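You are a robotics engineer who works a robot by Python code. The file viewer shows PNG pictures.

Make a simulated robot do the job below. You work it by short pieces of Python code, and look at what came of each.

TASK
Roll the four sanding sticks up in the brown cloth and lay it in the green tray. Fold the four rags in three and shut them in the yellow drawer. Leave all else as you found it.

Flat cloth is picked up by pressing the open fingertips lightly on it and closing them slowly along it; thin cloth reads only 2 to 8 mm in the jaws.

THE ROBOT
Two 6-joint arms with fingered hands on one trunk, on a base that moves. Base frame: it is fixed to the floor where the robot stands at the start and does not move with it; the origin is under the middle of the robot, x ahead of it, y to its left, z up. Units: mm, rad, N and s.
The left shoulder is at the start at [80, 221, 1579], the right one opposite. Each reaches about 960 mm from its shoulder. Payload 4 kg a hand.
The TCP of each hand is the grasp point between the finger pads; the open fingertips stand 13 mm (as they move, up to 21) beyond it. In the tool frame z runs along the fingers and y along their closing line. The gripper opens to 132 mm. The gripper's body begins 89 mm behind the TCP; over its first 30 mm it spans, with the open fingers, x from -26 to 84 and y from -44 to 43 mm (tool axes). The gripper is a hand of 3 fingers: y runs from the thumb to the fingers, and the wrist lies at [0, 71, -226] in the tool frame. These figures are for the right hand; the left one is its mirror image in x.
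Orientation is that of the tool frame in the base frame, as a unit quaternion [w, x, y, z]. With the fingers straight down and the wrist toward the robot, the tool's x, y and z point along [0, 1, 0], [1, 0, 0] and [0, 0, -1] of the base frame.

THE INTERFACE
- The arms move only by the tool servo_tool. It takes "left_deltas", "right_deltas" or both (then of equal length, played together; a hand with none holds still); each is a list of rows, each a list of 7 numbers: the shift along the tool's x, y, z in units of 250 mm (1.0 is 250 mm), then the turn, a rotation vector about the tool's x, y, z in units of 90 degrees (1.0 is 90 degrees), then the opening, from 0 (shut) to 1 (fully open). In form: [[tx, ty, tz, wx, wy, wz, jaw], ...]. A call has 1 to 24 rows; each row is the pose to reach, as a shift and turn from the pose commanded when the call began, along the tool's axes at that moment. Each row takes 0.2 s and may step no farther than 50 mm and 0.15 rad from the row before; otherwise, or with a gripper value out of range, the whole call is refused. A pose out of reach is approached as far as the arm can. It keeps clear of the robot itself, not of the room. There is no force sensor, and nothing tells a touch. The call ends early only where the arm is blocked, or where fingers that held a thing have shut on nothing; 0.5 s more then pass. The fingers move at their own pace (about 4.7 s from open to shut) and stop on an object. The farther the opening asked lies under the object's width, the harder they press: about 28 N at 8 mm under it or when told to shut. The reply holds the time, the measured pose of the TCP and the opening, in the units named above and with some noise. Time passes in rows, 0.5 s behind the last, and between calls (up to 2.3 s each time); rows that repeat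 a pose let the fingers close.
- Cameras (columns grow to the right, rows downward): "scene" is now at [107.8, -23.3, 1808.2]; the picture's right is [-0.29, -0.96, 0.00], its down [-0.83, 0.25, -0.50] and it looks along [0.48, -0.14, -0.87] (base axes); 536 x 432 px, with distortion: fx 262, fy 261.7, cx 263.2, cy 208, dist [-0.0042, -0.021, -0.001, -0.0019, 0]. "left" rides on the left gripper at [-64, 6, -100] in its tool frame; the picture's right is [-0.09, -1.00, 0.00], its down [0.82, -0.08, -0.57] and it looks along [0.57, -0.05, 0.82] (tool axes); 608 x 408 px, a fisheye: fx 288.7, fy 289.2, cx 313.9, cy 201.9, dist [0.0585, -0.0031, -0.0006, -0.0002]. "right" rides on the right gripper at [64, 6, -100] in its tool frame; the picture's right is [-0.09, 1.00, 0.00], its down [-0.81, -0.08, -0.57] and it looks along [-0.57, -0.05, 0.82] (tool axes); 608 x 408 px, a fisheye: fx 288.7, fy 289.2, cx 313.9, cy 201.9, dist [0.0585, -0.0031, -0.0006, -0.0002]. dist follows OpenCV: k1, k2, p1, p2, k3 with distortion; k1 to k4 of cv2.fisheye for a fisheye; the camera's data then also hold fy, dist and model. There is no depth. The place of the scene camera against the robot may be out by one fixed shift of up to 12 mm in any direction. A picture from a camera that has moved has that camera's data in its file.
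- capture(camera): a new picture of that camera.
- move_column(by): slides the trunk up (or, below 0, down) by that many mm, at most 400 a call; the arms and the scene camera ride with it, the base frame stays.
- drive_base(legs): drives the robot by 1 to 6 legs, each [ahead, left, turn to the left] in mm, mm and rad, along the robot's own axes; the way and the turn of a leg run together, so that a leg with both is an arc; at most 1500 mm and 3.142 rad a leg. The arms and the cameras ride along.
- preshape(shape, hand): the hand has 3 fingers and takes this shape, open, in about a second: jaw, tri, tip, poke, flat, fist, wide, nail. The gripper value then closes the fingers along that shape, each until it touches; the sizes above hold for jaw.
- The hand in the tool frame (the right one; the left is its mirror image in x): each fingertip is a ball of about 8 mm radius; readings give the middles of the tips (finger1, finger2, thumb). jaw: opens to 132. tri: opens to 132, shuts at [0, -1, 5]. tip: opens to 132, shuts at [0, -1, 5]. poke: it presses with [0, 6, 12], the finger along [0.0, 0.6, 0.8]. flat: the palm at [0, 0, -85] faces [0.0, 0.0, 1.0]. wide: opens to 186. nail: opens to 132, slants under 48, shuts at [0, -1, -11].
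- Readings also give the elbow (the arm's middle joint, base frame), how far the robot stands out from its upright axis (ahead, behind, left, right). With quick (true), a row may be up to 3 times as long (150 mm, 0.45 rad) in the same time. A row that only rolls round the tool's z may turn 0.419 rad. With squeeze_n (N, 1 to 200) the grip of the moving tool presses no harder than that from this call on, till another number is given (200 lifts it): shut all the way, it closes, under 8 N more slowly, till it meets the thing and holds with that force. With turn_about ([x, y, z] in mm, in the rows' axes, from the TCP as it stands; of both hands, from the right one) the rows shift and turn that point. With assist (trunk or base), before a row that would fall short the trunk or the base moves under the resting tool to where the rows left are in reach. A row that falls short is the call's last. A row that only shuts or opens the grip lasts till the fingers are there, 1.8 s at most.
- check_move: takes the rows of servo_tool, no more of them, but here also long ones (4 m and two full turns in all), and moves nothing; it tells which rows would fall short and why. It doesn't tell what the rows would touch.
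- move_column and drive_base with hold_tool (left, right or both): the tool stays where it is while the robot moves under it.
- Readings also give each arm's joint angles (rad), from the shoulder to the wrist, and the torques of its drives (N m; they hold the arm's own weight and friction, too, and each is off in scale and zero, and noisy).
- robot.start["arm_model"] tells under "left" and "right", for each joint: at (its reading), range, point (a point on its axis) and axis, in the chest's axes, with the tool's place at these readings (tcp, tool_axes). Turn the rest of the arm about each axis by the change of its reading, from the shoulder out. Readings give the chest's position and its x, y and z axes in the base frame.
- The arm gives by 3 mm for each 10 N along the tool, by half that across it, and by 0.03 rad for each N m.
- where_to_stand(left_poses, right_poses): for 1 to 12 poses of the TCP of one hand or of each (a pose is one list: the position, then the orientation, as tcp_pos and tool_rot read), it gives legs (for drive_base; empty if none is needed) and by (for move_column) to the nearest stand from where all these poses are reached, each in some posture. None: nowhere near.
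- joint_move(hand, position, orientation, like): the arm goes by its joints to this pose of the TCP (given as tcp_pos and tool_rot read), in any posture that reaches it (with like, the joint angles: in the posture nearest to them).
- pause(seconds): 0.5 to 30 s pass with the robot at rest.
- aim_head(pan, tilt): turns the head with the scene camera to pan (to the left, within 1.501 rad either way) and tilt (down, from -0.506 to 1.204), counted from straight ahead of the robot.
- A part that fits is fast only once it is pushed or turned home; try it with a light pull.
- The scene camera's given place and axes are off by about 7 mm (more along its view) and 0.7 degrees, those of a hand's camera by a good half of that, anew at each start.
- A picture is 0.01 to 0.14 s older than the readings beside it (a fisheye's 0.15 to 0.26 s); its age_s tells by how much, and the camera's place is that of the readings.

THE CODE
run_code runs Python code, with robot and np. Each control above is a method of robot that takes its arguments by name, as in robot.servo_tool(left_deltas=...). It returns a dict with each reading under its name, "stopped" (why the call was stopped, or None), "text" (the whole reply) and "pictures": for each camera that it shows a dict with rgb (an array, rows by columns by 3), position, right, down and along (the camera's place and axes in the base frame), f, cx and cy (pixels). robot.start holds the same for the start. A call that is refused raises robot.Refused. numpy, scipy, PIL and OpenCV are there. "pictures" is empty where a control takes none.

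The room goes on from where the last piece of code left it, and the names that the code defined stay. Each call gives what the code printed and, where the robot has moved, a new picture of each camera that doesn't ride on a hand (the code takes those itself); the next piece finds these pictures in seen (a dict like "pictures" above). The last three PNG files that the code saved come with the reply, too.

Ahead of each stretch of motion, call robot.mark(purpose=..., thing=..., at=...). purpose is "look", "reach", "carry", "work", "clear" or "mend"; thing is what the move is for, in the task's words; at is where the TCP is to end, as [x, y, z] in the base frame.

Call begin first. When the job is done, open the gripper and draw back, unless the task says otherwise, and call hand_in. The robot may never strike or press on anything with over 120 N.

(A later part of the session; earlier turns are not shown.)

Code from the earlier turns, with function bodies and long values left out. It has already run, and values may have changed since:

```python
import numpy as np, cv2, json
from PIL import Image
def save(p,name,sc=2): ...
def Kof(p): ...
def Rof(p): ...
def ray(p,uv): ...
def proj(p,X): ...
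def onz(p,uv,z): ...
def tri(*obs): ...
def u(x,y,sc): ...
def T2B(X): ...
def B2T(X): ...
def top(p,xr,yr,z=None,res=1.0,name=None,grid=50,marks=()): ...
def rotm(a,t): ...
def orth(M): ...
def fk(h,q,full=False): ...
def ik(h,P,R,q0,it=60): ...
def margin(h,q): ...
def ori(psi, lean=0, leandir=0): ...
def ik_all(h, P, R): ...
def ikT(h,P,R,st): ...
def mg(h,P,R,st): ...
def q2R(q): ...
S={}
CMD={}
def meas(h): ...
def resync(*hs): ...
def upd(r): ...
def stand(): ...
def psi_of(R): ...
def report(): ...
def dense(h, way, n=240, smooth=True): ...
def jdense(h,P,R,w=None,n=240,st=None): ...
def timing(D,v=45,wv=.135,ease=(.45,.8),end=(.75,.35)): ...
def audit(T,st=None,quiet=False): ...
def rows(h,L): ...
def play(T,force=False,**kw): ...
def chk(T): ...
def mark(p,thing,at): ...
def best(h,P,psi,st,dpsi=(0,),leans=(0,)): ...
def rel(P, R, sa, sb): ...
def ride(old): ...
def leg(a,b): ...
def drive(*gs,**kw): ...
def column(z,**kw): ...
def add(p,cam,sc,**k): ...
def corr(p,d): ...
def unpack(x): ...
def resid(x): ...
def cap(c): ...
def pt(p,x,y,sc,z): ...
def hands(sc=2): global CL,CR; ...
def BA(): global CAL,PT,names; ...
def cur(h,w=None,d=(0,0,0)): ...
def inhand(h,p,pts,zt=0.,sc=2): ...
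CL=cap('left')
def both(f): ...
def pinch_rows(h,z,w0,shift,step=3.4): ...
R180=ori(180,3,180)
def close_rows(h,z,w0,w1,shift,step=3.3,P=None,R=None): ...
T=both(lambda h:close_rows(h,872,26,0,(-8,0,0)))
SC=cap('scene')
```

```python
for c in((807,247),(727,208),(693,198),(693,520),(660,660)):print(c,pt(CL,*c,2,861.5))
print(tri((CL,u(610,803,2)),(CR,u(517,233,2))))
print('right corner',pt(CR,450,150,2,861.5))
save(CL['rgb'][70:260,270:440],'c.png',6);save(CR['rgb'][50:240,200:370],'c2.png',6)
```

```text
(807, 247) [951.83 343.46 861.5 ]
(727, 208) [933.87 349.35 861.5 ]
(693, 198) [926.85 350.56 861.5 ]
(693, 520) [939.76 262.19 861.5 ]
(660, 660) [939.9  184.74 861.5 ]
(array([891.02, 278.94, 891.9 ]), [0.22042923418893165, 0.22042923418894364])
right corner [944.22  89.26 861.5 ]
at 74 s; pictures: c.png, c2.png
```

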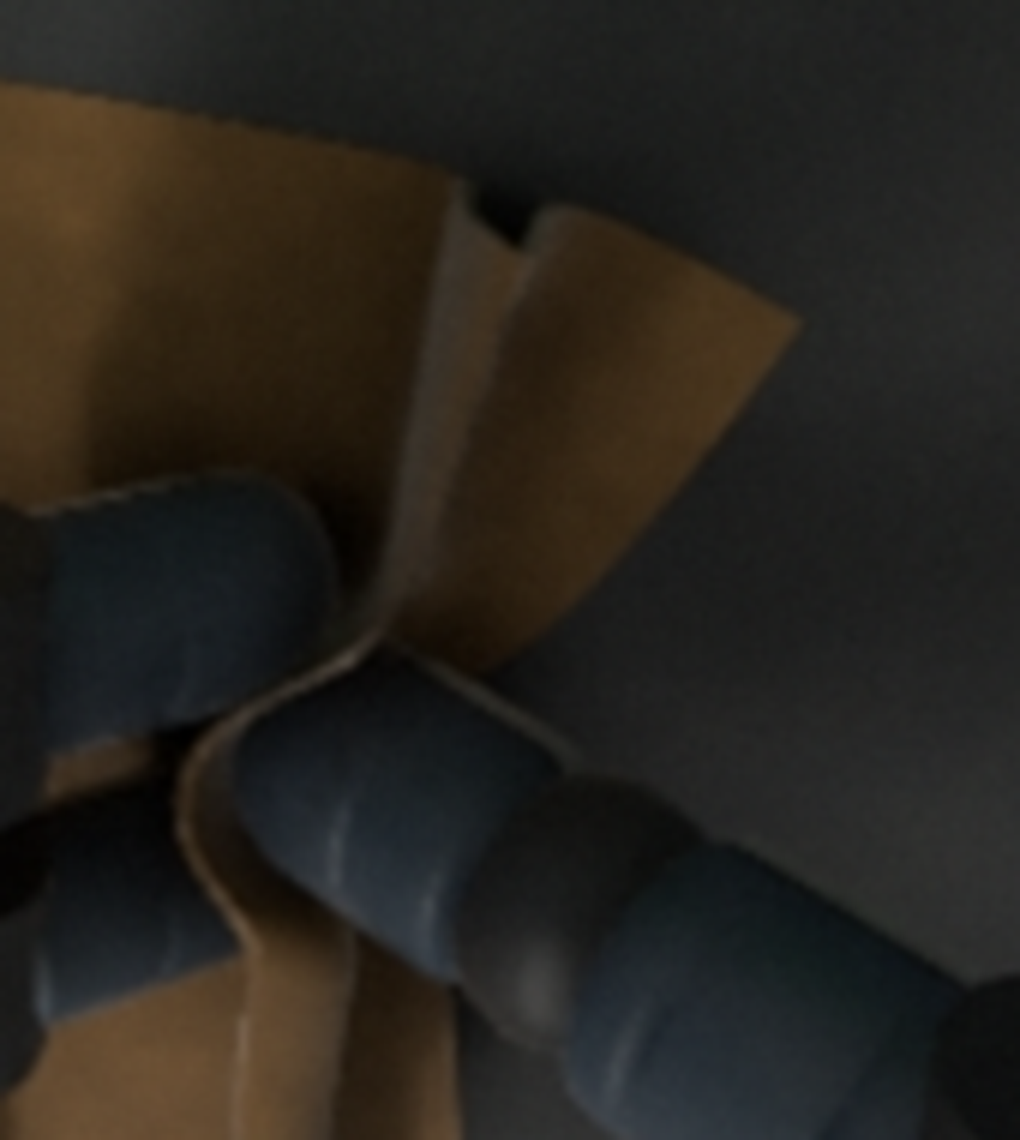

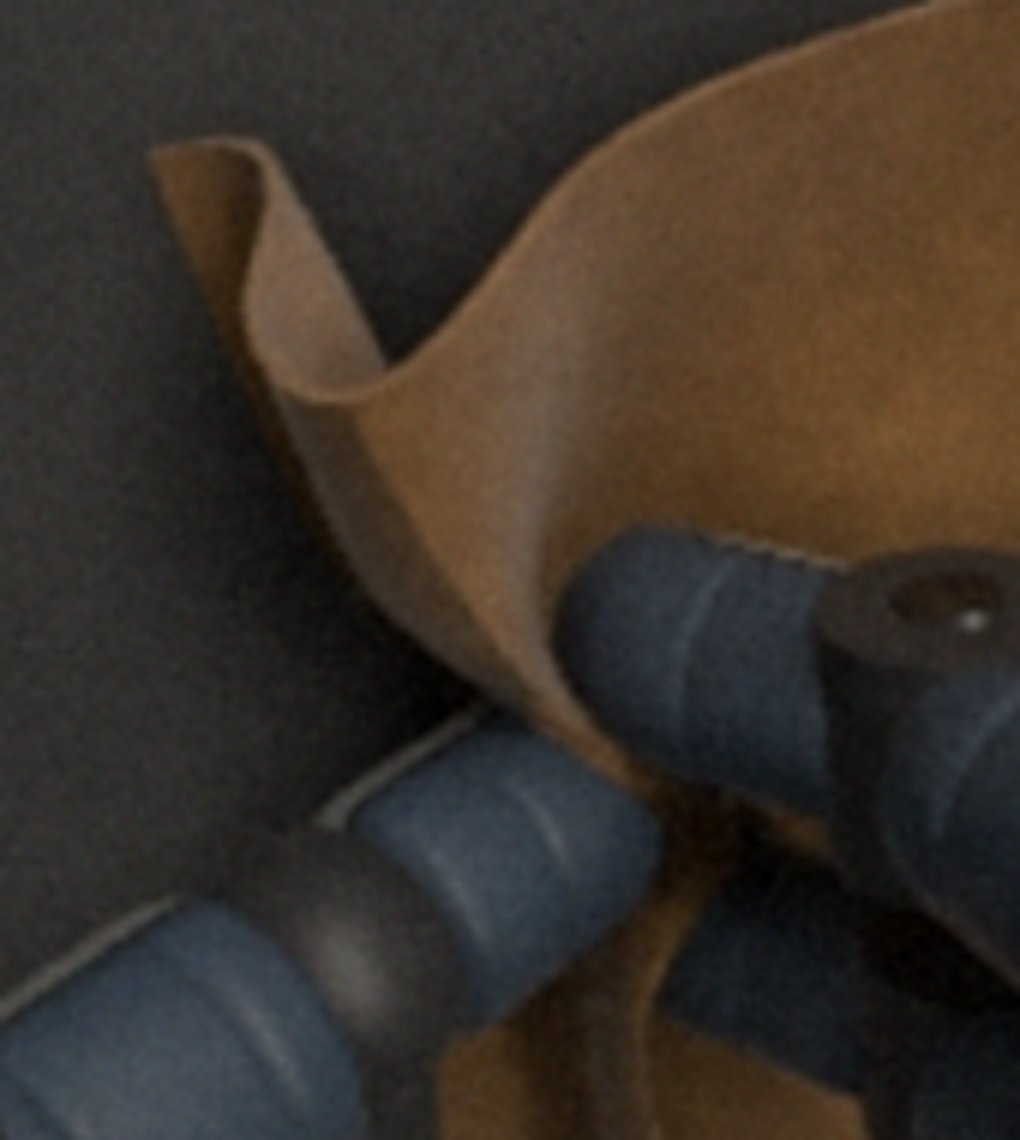

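```python
mark('mend','brown cloth',(930,313,884))
T={}
for h in CMD:
    P=CMD[h][0];T[h]=[(np.array([P[0]+1,P[1],877.]),R180,0),(np.array([P[0]+2,P[1],878.]),R180,24),(np.array([P[0]+4,P[1],879.]),R180,24),(np.array([P[0]+6,P[1],880.]),R180,24),(np.array([P[0]+9,P[1],882.]),R180,24)]
play(T);report();hands()
def tops(xr,yl,yr,z=861.5,res=.25,grid=10):
    a=top(CL,xr,yl,z=z,res=res,grid=grid);b=top(CR,xr,yr,z=z,res=res,grid=grid);Image.fromarray(np.hstack([a,b])).save('t1.png')
tops((860,1020),(180,400),(40,260))
```

```text
left: P [928.8 312.8 882.7] psi 180 z [-0.05  0.   -1.  ] w 23.7 | err [-0.2 -0.2  0.7] rot [ 3. -3. -3.] q [-0.29  0.25  1.62 -0.18 -1.25 -2.86] tq [ 0.63 14.24  7.45  0.05  0.42 -0.05]
right: P [925.1 135.1 881.8] psi 180 z [-0.05  0.   -1.  ] w 25.5 | err [ 0.1  0.1 -0.2] rot [ 2. -4. -3.] q [-0.29  0.24  1.64 -0.18 -1.25 -2.85] tq [ 0.52 15.36 10.37 -0.04  0.35 -0.07]
t 75.7 stand [ 341.48  223.44    0.   1400.1 ] stopped None
at 76 s; pictures: scene, l.png, r.png, t1.png
```

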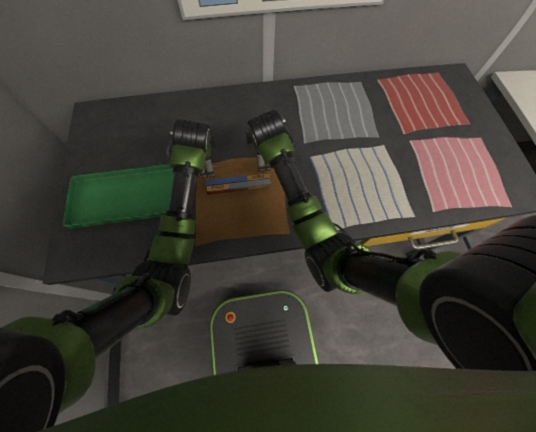

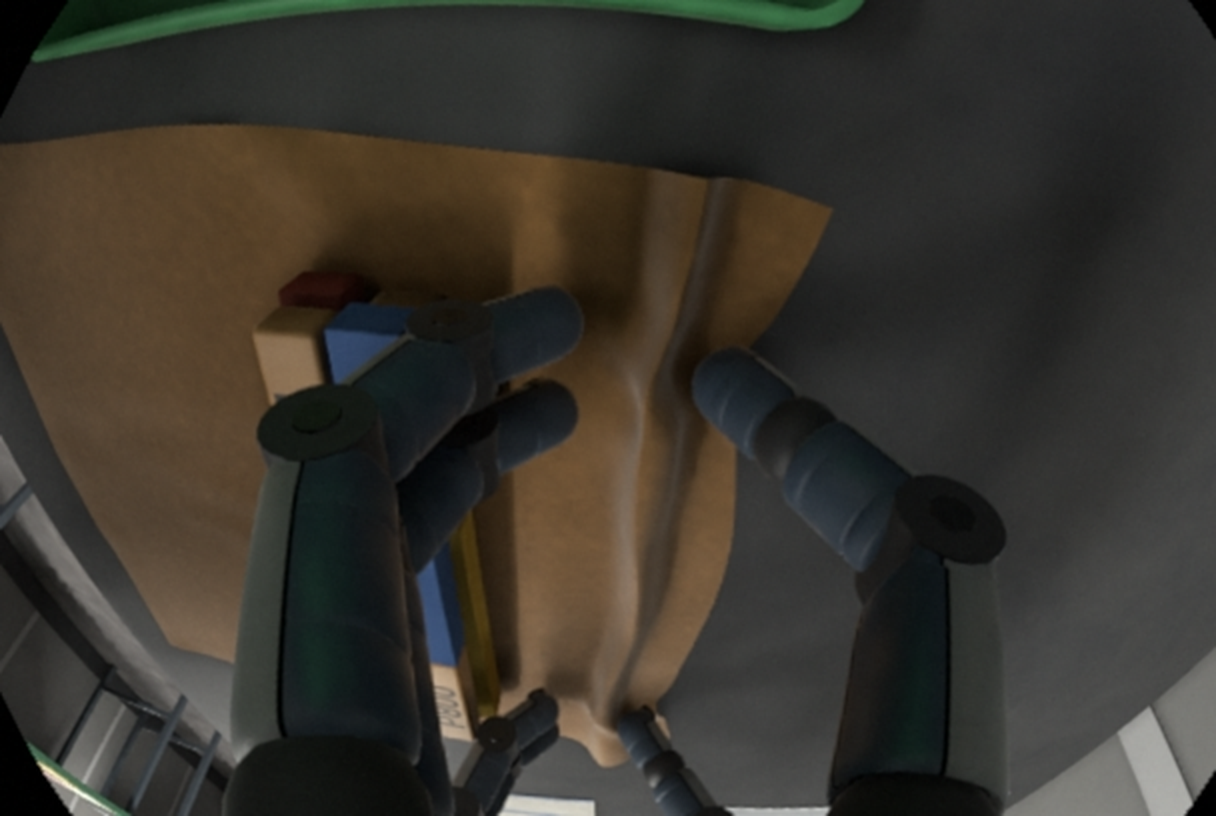

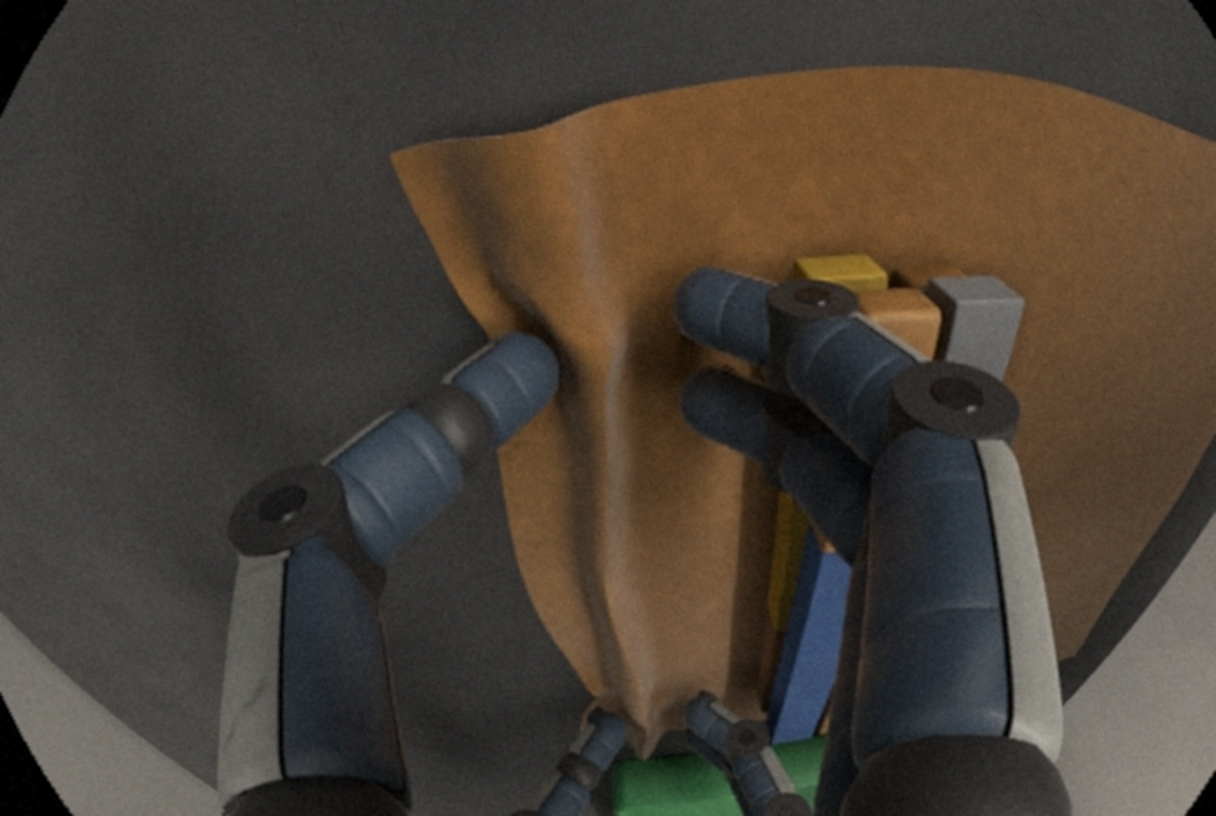

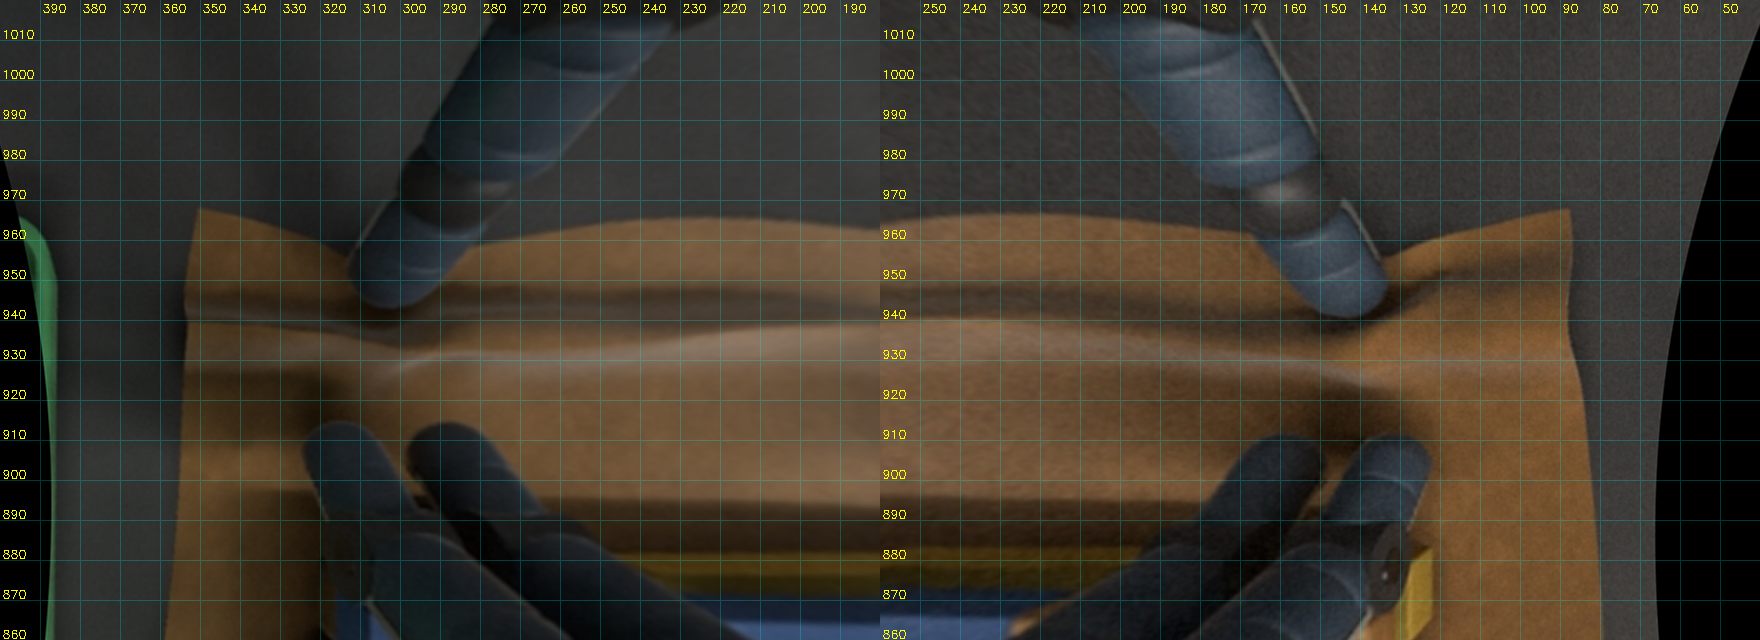

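```python
R5=ori(180,5,180)
mark('reach','brown cloth',(931.5,313,873))
T={}
for h in CMD:
    y=CMD[h][0][1];T[h]=[(np.array([931.5,y,879.]),R5,24),(np.array([931.5,y,875.]),R5,24),(np.array([931.5,y,873.]),R5,24)]
    T[h]+=close_rows(h,873,24,0,(12,0,0),P=T[h][-1][0],R=R5);T[h].append(T[h][-1])
play(T,squeeze_n=25);report();print(S['left_fingertips'],S['right_fingertips']);hands()
tops((860,1020),(180,400),(40,260))
```

```text
left: P [943.2 312.1 873.7] psi 180 z [-0.09  0.   -1.  ] w 7.8 | err [-0.3 -0.9  0.7] rot [ 1. -1. -5.] q [-0.27  0.31  1.52 -0.16 -1.24 -2.87] tq [ 1.03 15.16  7.37 -0.27  0.51 -0.1 ]
right: P [943.6 135.2 873.5] psi 180 z [-0.09 -0.   -1.  ] w 8.6 | err [0.1 0.2 0.5] rot [-3. -2. -3.] q [-0.27  0.31  1.52 -0.17 -1.24 -2.86] tq [ 0.79 15.75  9.68 -0.54  0.42 -0.14]
t 78.6 stand [ 341.48  223.44    0.   1400.1 ] stopped None
[[-12.4, 6.0, 3.4], [12.3, 7.5, 2.9], [-0.2, -3.2, -1.3]] [[11.8, 5.4, 2.2], [-12.4, 6.0, 2.0], [0.3, -5.0, -0.3]]
at 79 s; pictures: scene, l.png, r.png, t1.png
```

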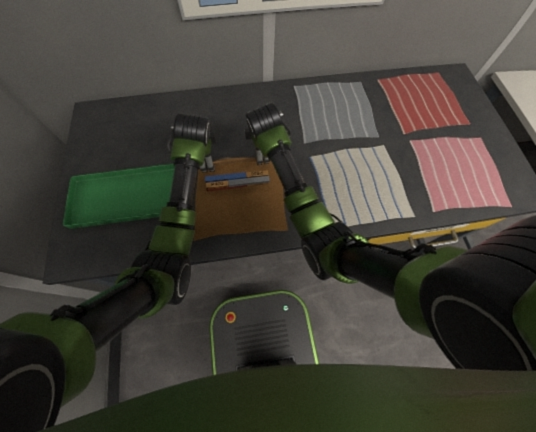

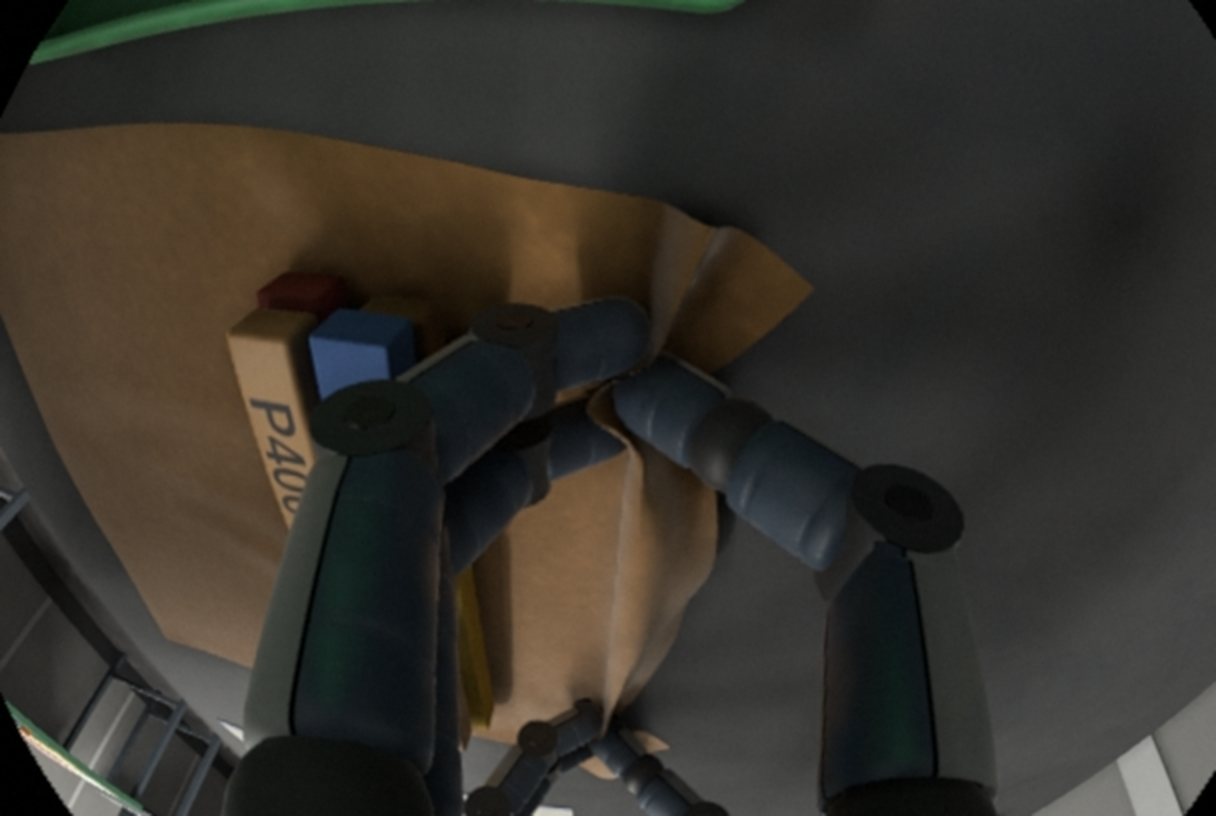

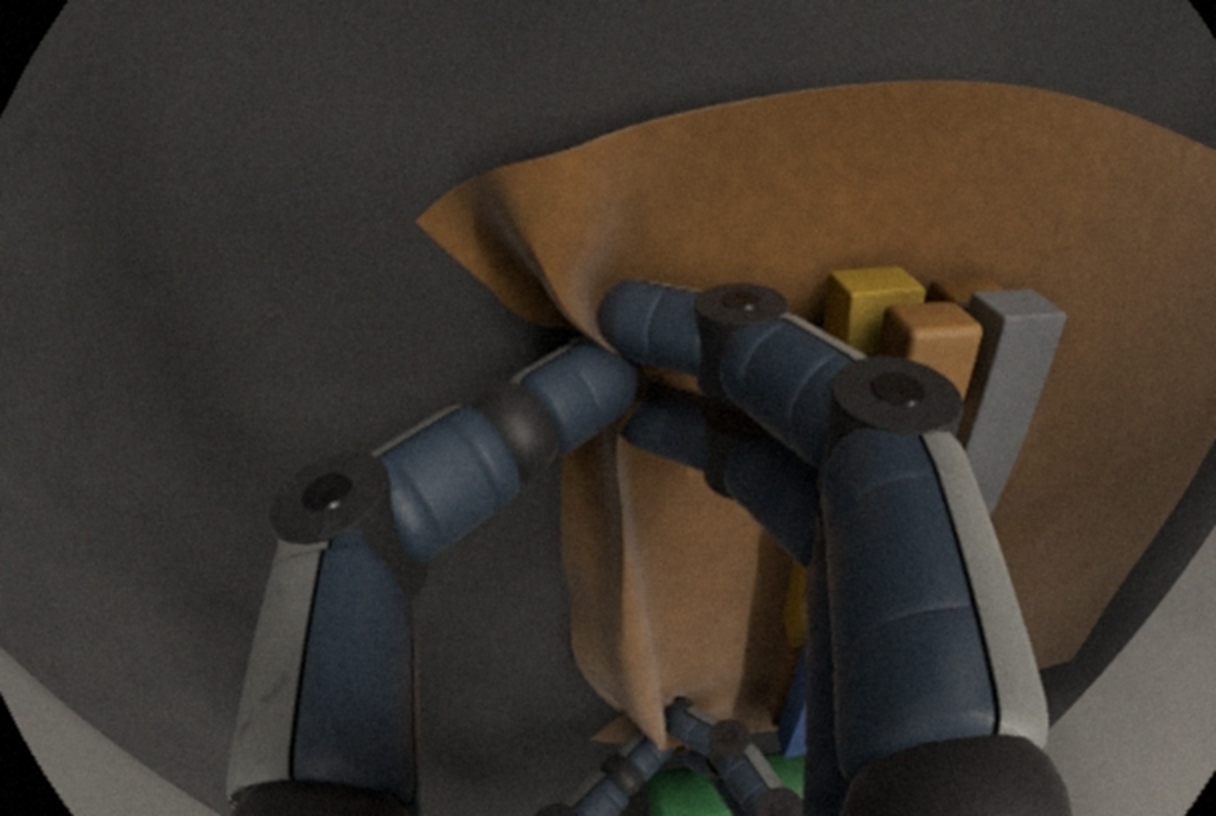

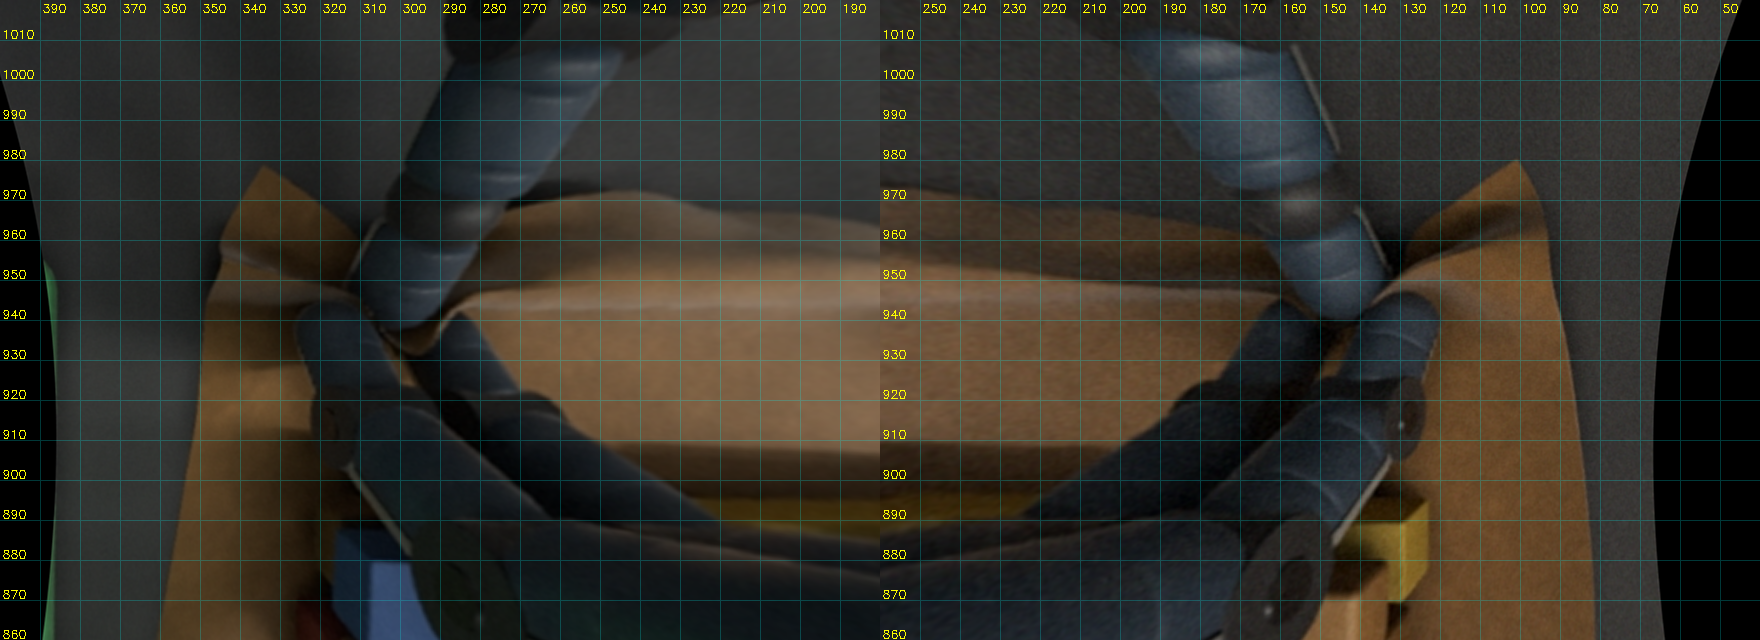

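```python
print('right end: yellow',pt(CR,825,292,2,875.5),pt(CR,925,289,2,875.5),'grey',pt(CR,985,322,2,888.5),pt(CR,1065,318,2,888.5),'left: grey',pt(CL,230,333,2,888.5),'blue',pt(CL,310,340,2,888.5),pt(CL,388,343,2,888.5))
def lean(a): return ori(180,a,0)
mark('work','brown cloth',(877,313,904))
def way(h):
    y=CMD[h][0][1];s=0
    return [((937,y,889),lean(0),0,1),((921,y,903),lean(12),0,2.2),((901,y,908),lean(25),0,3.4),((886,y,906),lean(35),0,4.4),((877,y,904),lean(40),0,5.1)]
T=timing(both(lambda h:dense(h,way(h))),v=14,wv=.11);audit(T);chk(T)
play(T);report();hands()
```

```text
right end: yellow [901.99 121.21 875.5 ] [879.05 122.55 875.5 ] grey [872.22 124.21 888.5 ] [850.1  125.18 888.5 ] left: grey [856.56 323.63 888.5 ] blue [877.72 323.83 888.5 ] [895.66 324.94 888.5 ]
left 10 rows; margin 0.14 at 0 [-0.28  0.29  1.55 -0.17 -1.23 -2.86] max joint step 0.18 elbow min 1.55
right 10 rows; margin 0.14 at 0 [-0.27  0.29  1.55 -0.17 -1.23 -2.86] max joint step 0.18 elbow min 1.55
every row is in reach
left fingertips at the last pose, as now bent (base frame): [[793.0, 489.0, 898.0], [797.0, 466.0, 897.0], [801.0, 479.0, 908.0]]
right fingertips at the last pose, as now bent (base frame): [[833.0, 292.0, 900.0], [828.0, 315.0, 899.0], [837.0, 305.0, 908.0]]
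left: P [876.7 311.8 904.8] psi 180 z [ 0.64 -0.   -0.76] w 7.5 | err [-0.3 -1.2  0.8] rot [ 1. -2. -6.] q [-0.47 -0.24  1.94 -1.01 -0.55 -2.12] tq [ 0.95  4.33  7.3  -0.21  0.14 -0.14]
right: P [876.8 135.6 904.4] psi 180 z [ 0.64 -0.   -0.76] w 6.0 | err [-0.2  0.6  0.4] rot [-1. -2. -2.] q [-0.48 -0.24  1.94 -1.02 -0.56 -2.11] tq [ 0.7   4.53 10.17 -0.55  0.16 -0.16]
t 81.4 stand [ 339.13  223.4     0.   1400.2 ] stopped None
at 81 s; pictures: scene, l.png, r.png
```

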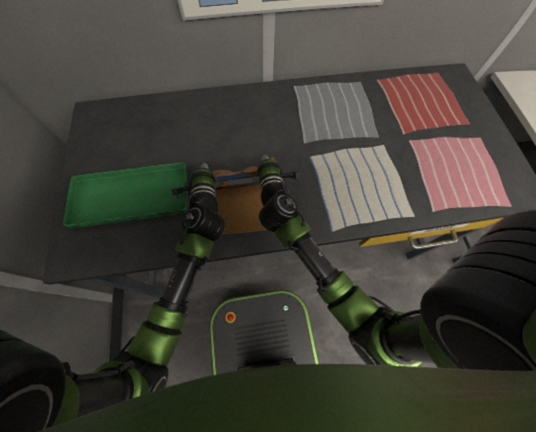

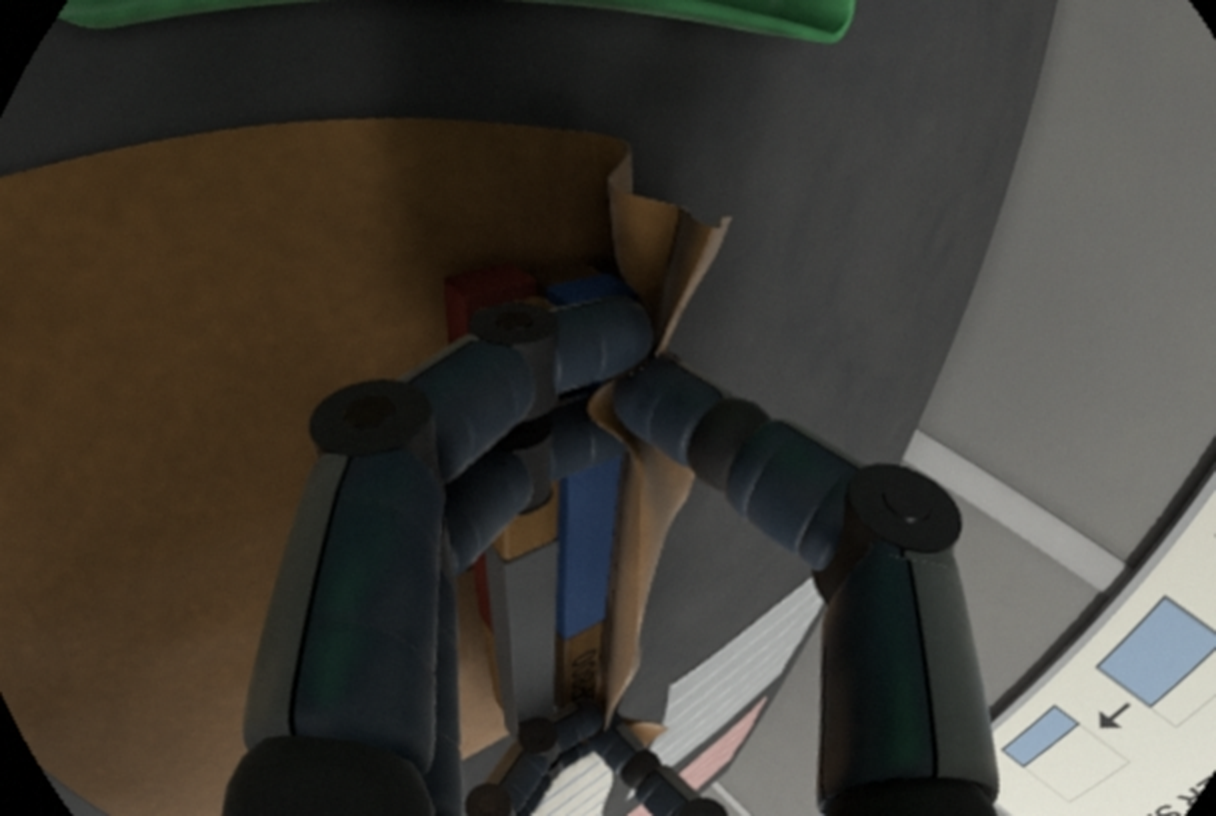

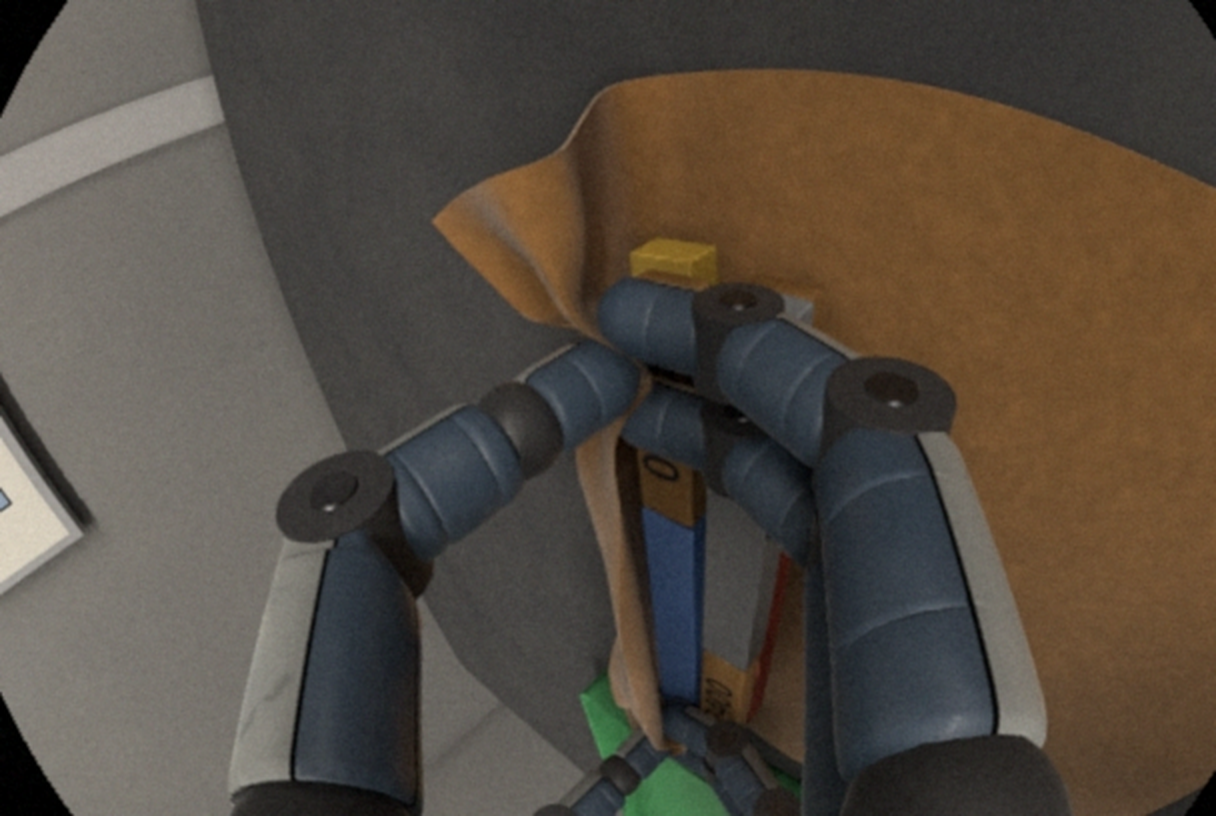

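```python
SC=cap('scene');save(SC['rgb'][140:250,170:310],'c.png',8)
save(CL['rgb'][50:390,190:390],'l.png',4);save(CR['rgb'][20:390,200:430],'r.png',4)
print(S['left_fingertips'],S['right_fingertips'])
print('grey boundary near/far',tri((CL,u(502,562,2)),(CR,u(752,672,2))),tri((CL,u(557,541,2)),(CR,u(704,648,2))))
print('blue boundary near/far',tri((CL,u(562,640,2)),(CR,u(694,527,2))),tri((CL,u(603,622,2)),(CR,u(643,507,2))))
```

```text
[[-12.4, 6.0, 3.4], [12.3, 7.5, 2.9], [-0.2, -3.2, -1.3]] [[11.3, 5.0, 3.5], [-12.0, 5.4, 3.1], [-0.4, -3.1, -0.2]]
grey boundary near/far (array([783.83, 415.24, 886.7 ]), [0.15264601957485432, 0.15264601957475538]) (array([801.67, 417.45, 888.39]), [0.401589760840205, 0.40158976084019393])
blue boundary near/far (array([816.64, 360.15, 887.02]), [0.9341724376924255, 0.9341724376926603]) (array([833.15, 363.1 , 889.35]), [0.5732448316250843, 0.5732448316251377])
at 81 s; pictures: c.png, l.png, r.png
```

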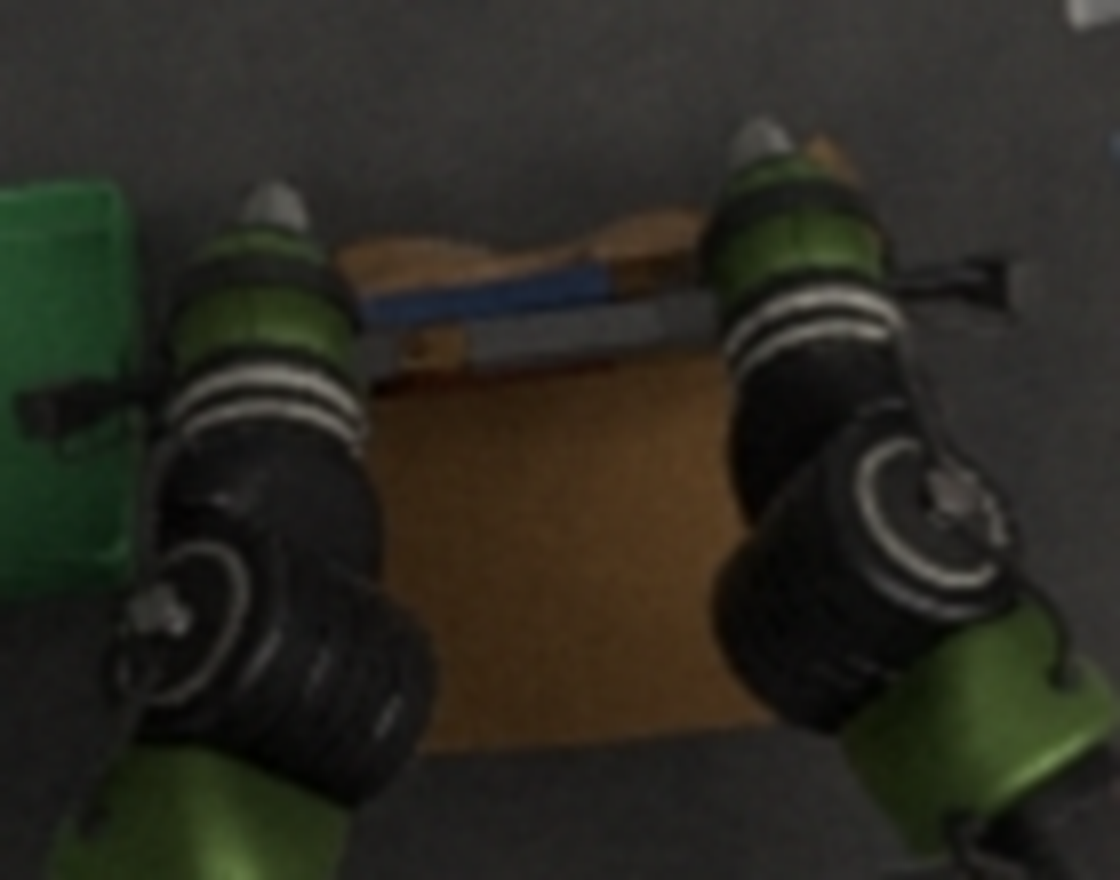

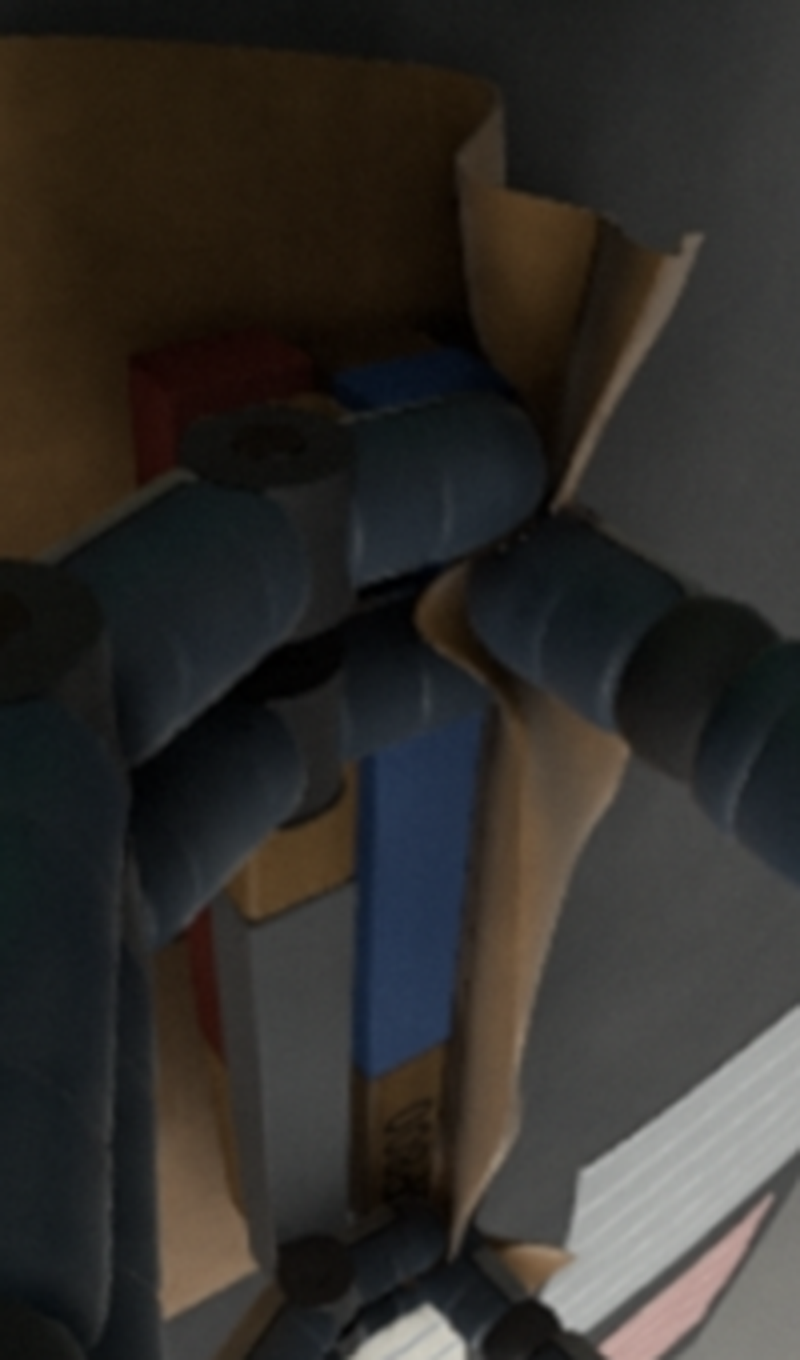

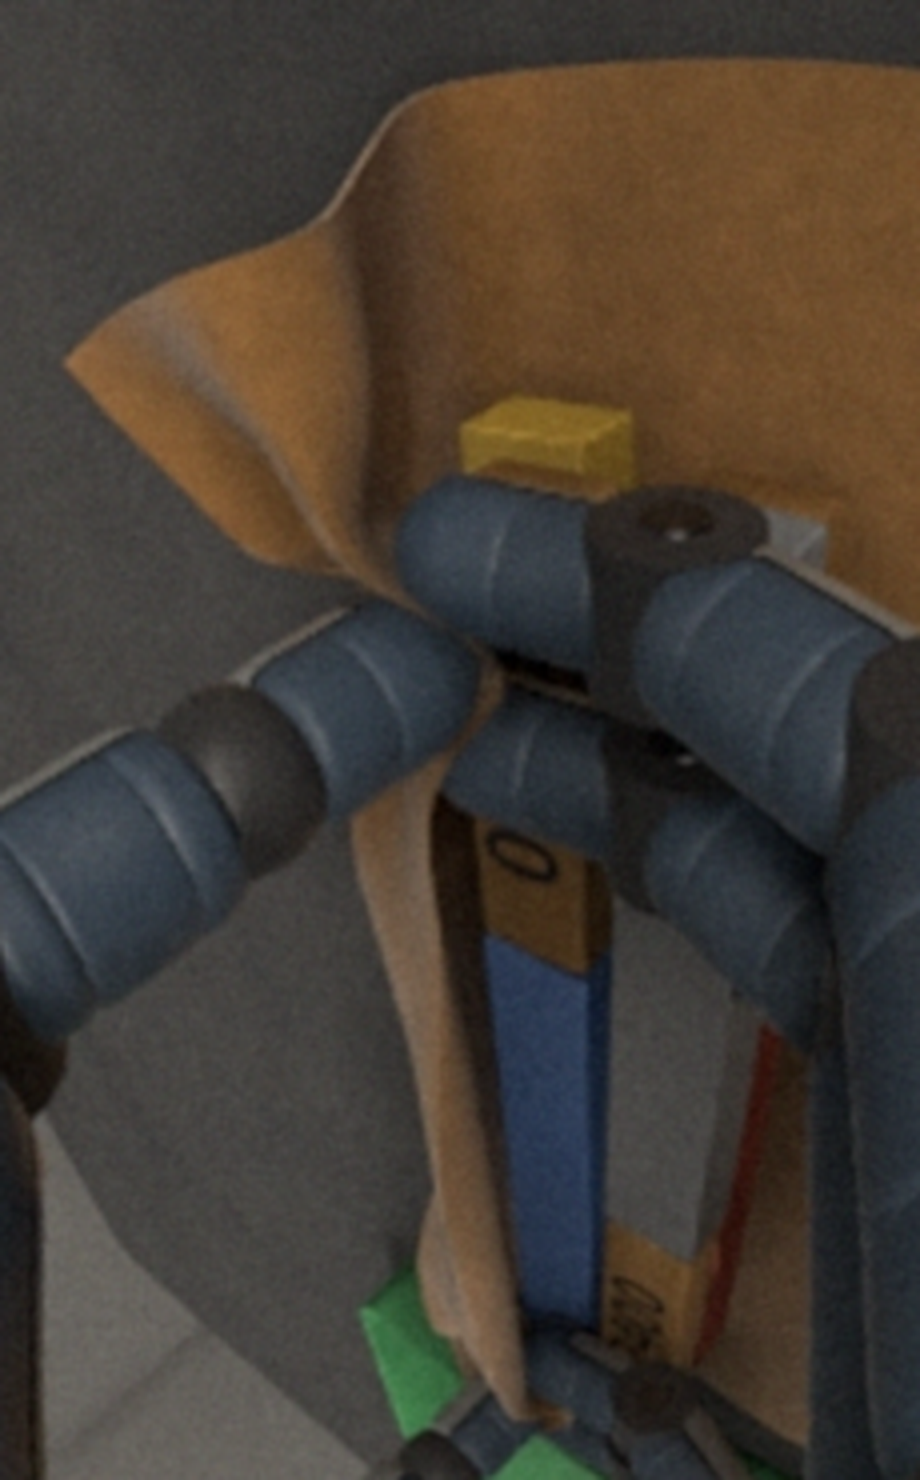

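```python
def by_thumb(x,y,z,a,w): 
    R=lean(a);return np.array([x,y,z])-R@np.array([0,-(w/2+8.5),4]),R,w
def by_fing(x,y,z,a,w):
    R=lean(a);return np.array([x,y,z])-R@np.array([0,(w/2+8.3),5]),R,w
mark('work','brown cloth',(845,313,904))
T={}
for h in CMD:
    y=CMD[h][0][1]
    T[h]=[by_fing(873,y,899,40,7),by_fing(872,y,899.5,37,14),by_fing(868,y,900,31,14),by_thumb(890,y,913,24,14),by_thumb(885,y,908,17,14),by_thumb(879,y,903,10,14),by_thumb(872,y,900,5,14),by_thumb(865,y,899,3,14),by_thumb(859,y,898.5,3,14),by_thumb(855,y,898.5,3,14)]
print([np.round(p[0],1) for p in T['left']])
play(T);report();hands();SC=cap('scene');save(SC['rgb'][140:250,170:310],'c.png',8)
```

```text
[array([878.8, 313. , 910.4]), array([881.2, 313. , 912.7]), array([878.5, 313. , 912.2]), array([874.2, 313. , 910.3]), array([869. , 313. , 907.3]), array([863. , 313. , 904.2]), array([856.2, 313. , 902.6]), array([849.3, 313. , 902.2]), array([843.3, 313. , 901.7]), array([839.3, 313. , 901.7])]
left: P [839.2 312.4 901.8] psi -180 z [ 0.05  0.   -1.  ] w 15.6 | err [-0.1 -0.6  0.1] rot [ 0. -2.  2.] q [-0.37 -0.02  1.99 -0.27 -1.26 -2.78] tq [ 0.05  8.55  7.59 -0.17  0.52  0.05]
right: P [839.3 135.4 901.6] psi 180 z [ 0.05 -0.   -1.  ] w 15.3 | err [-0.   0.4 -0.1] rot [-2. -1. -3.] q [-0.38 -0.01  1.99 -0.27 -1.27 -2.78] tq [-0.88  9.64  9.88 -0.38  0.39 -0.01]
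t 83.7 stand [ 339.95  223.44    0.   1400.1 ] stopped None
at 84 s; pictures: scene, l.png, r.png, c.png
```

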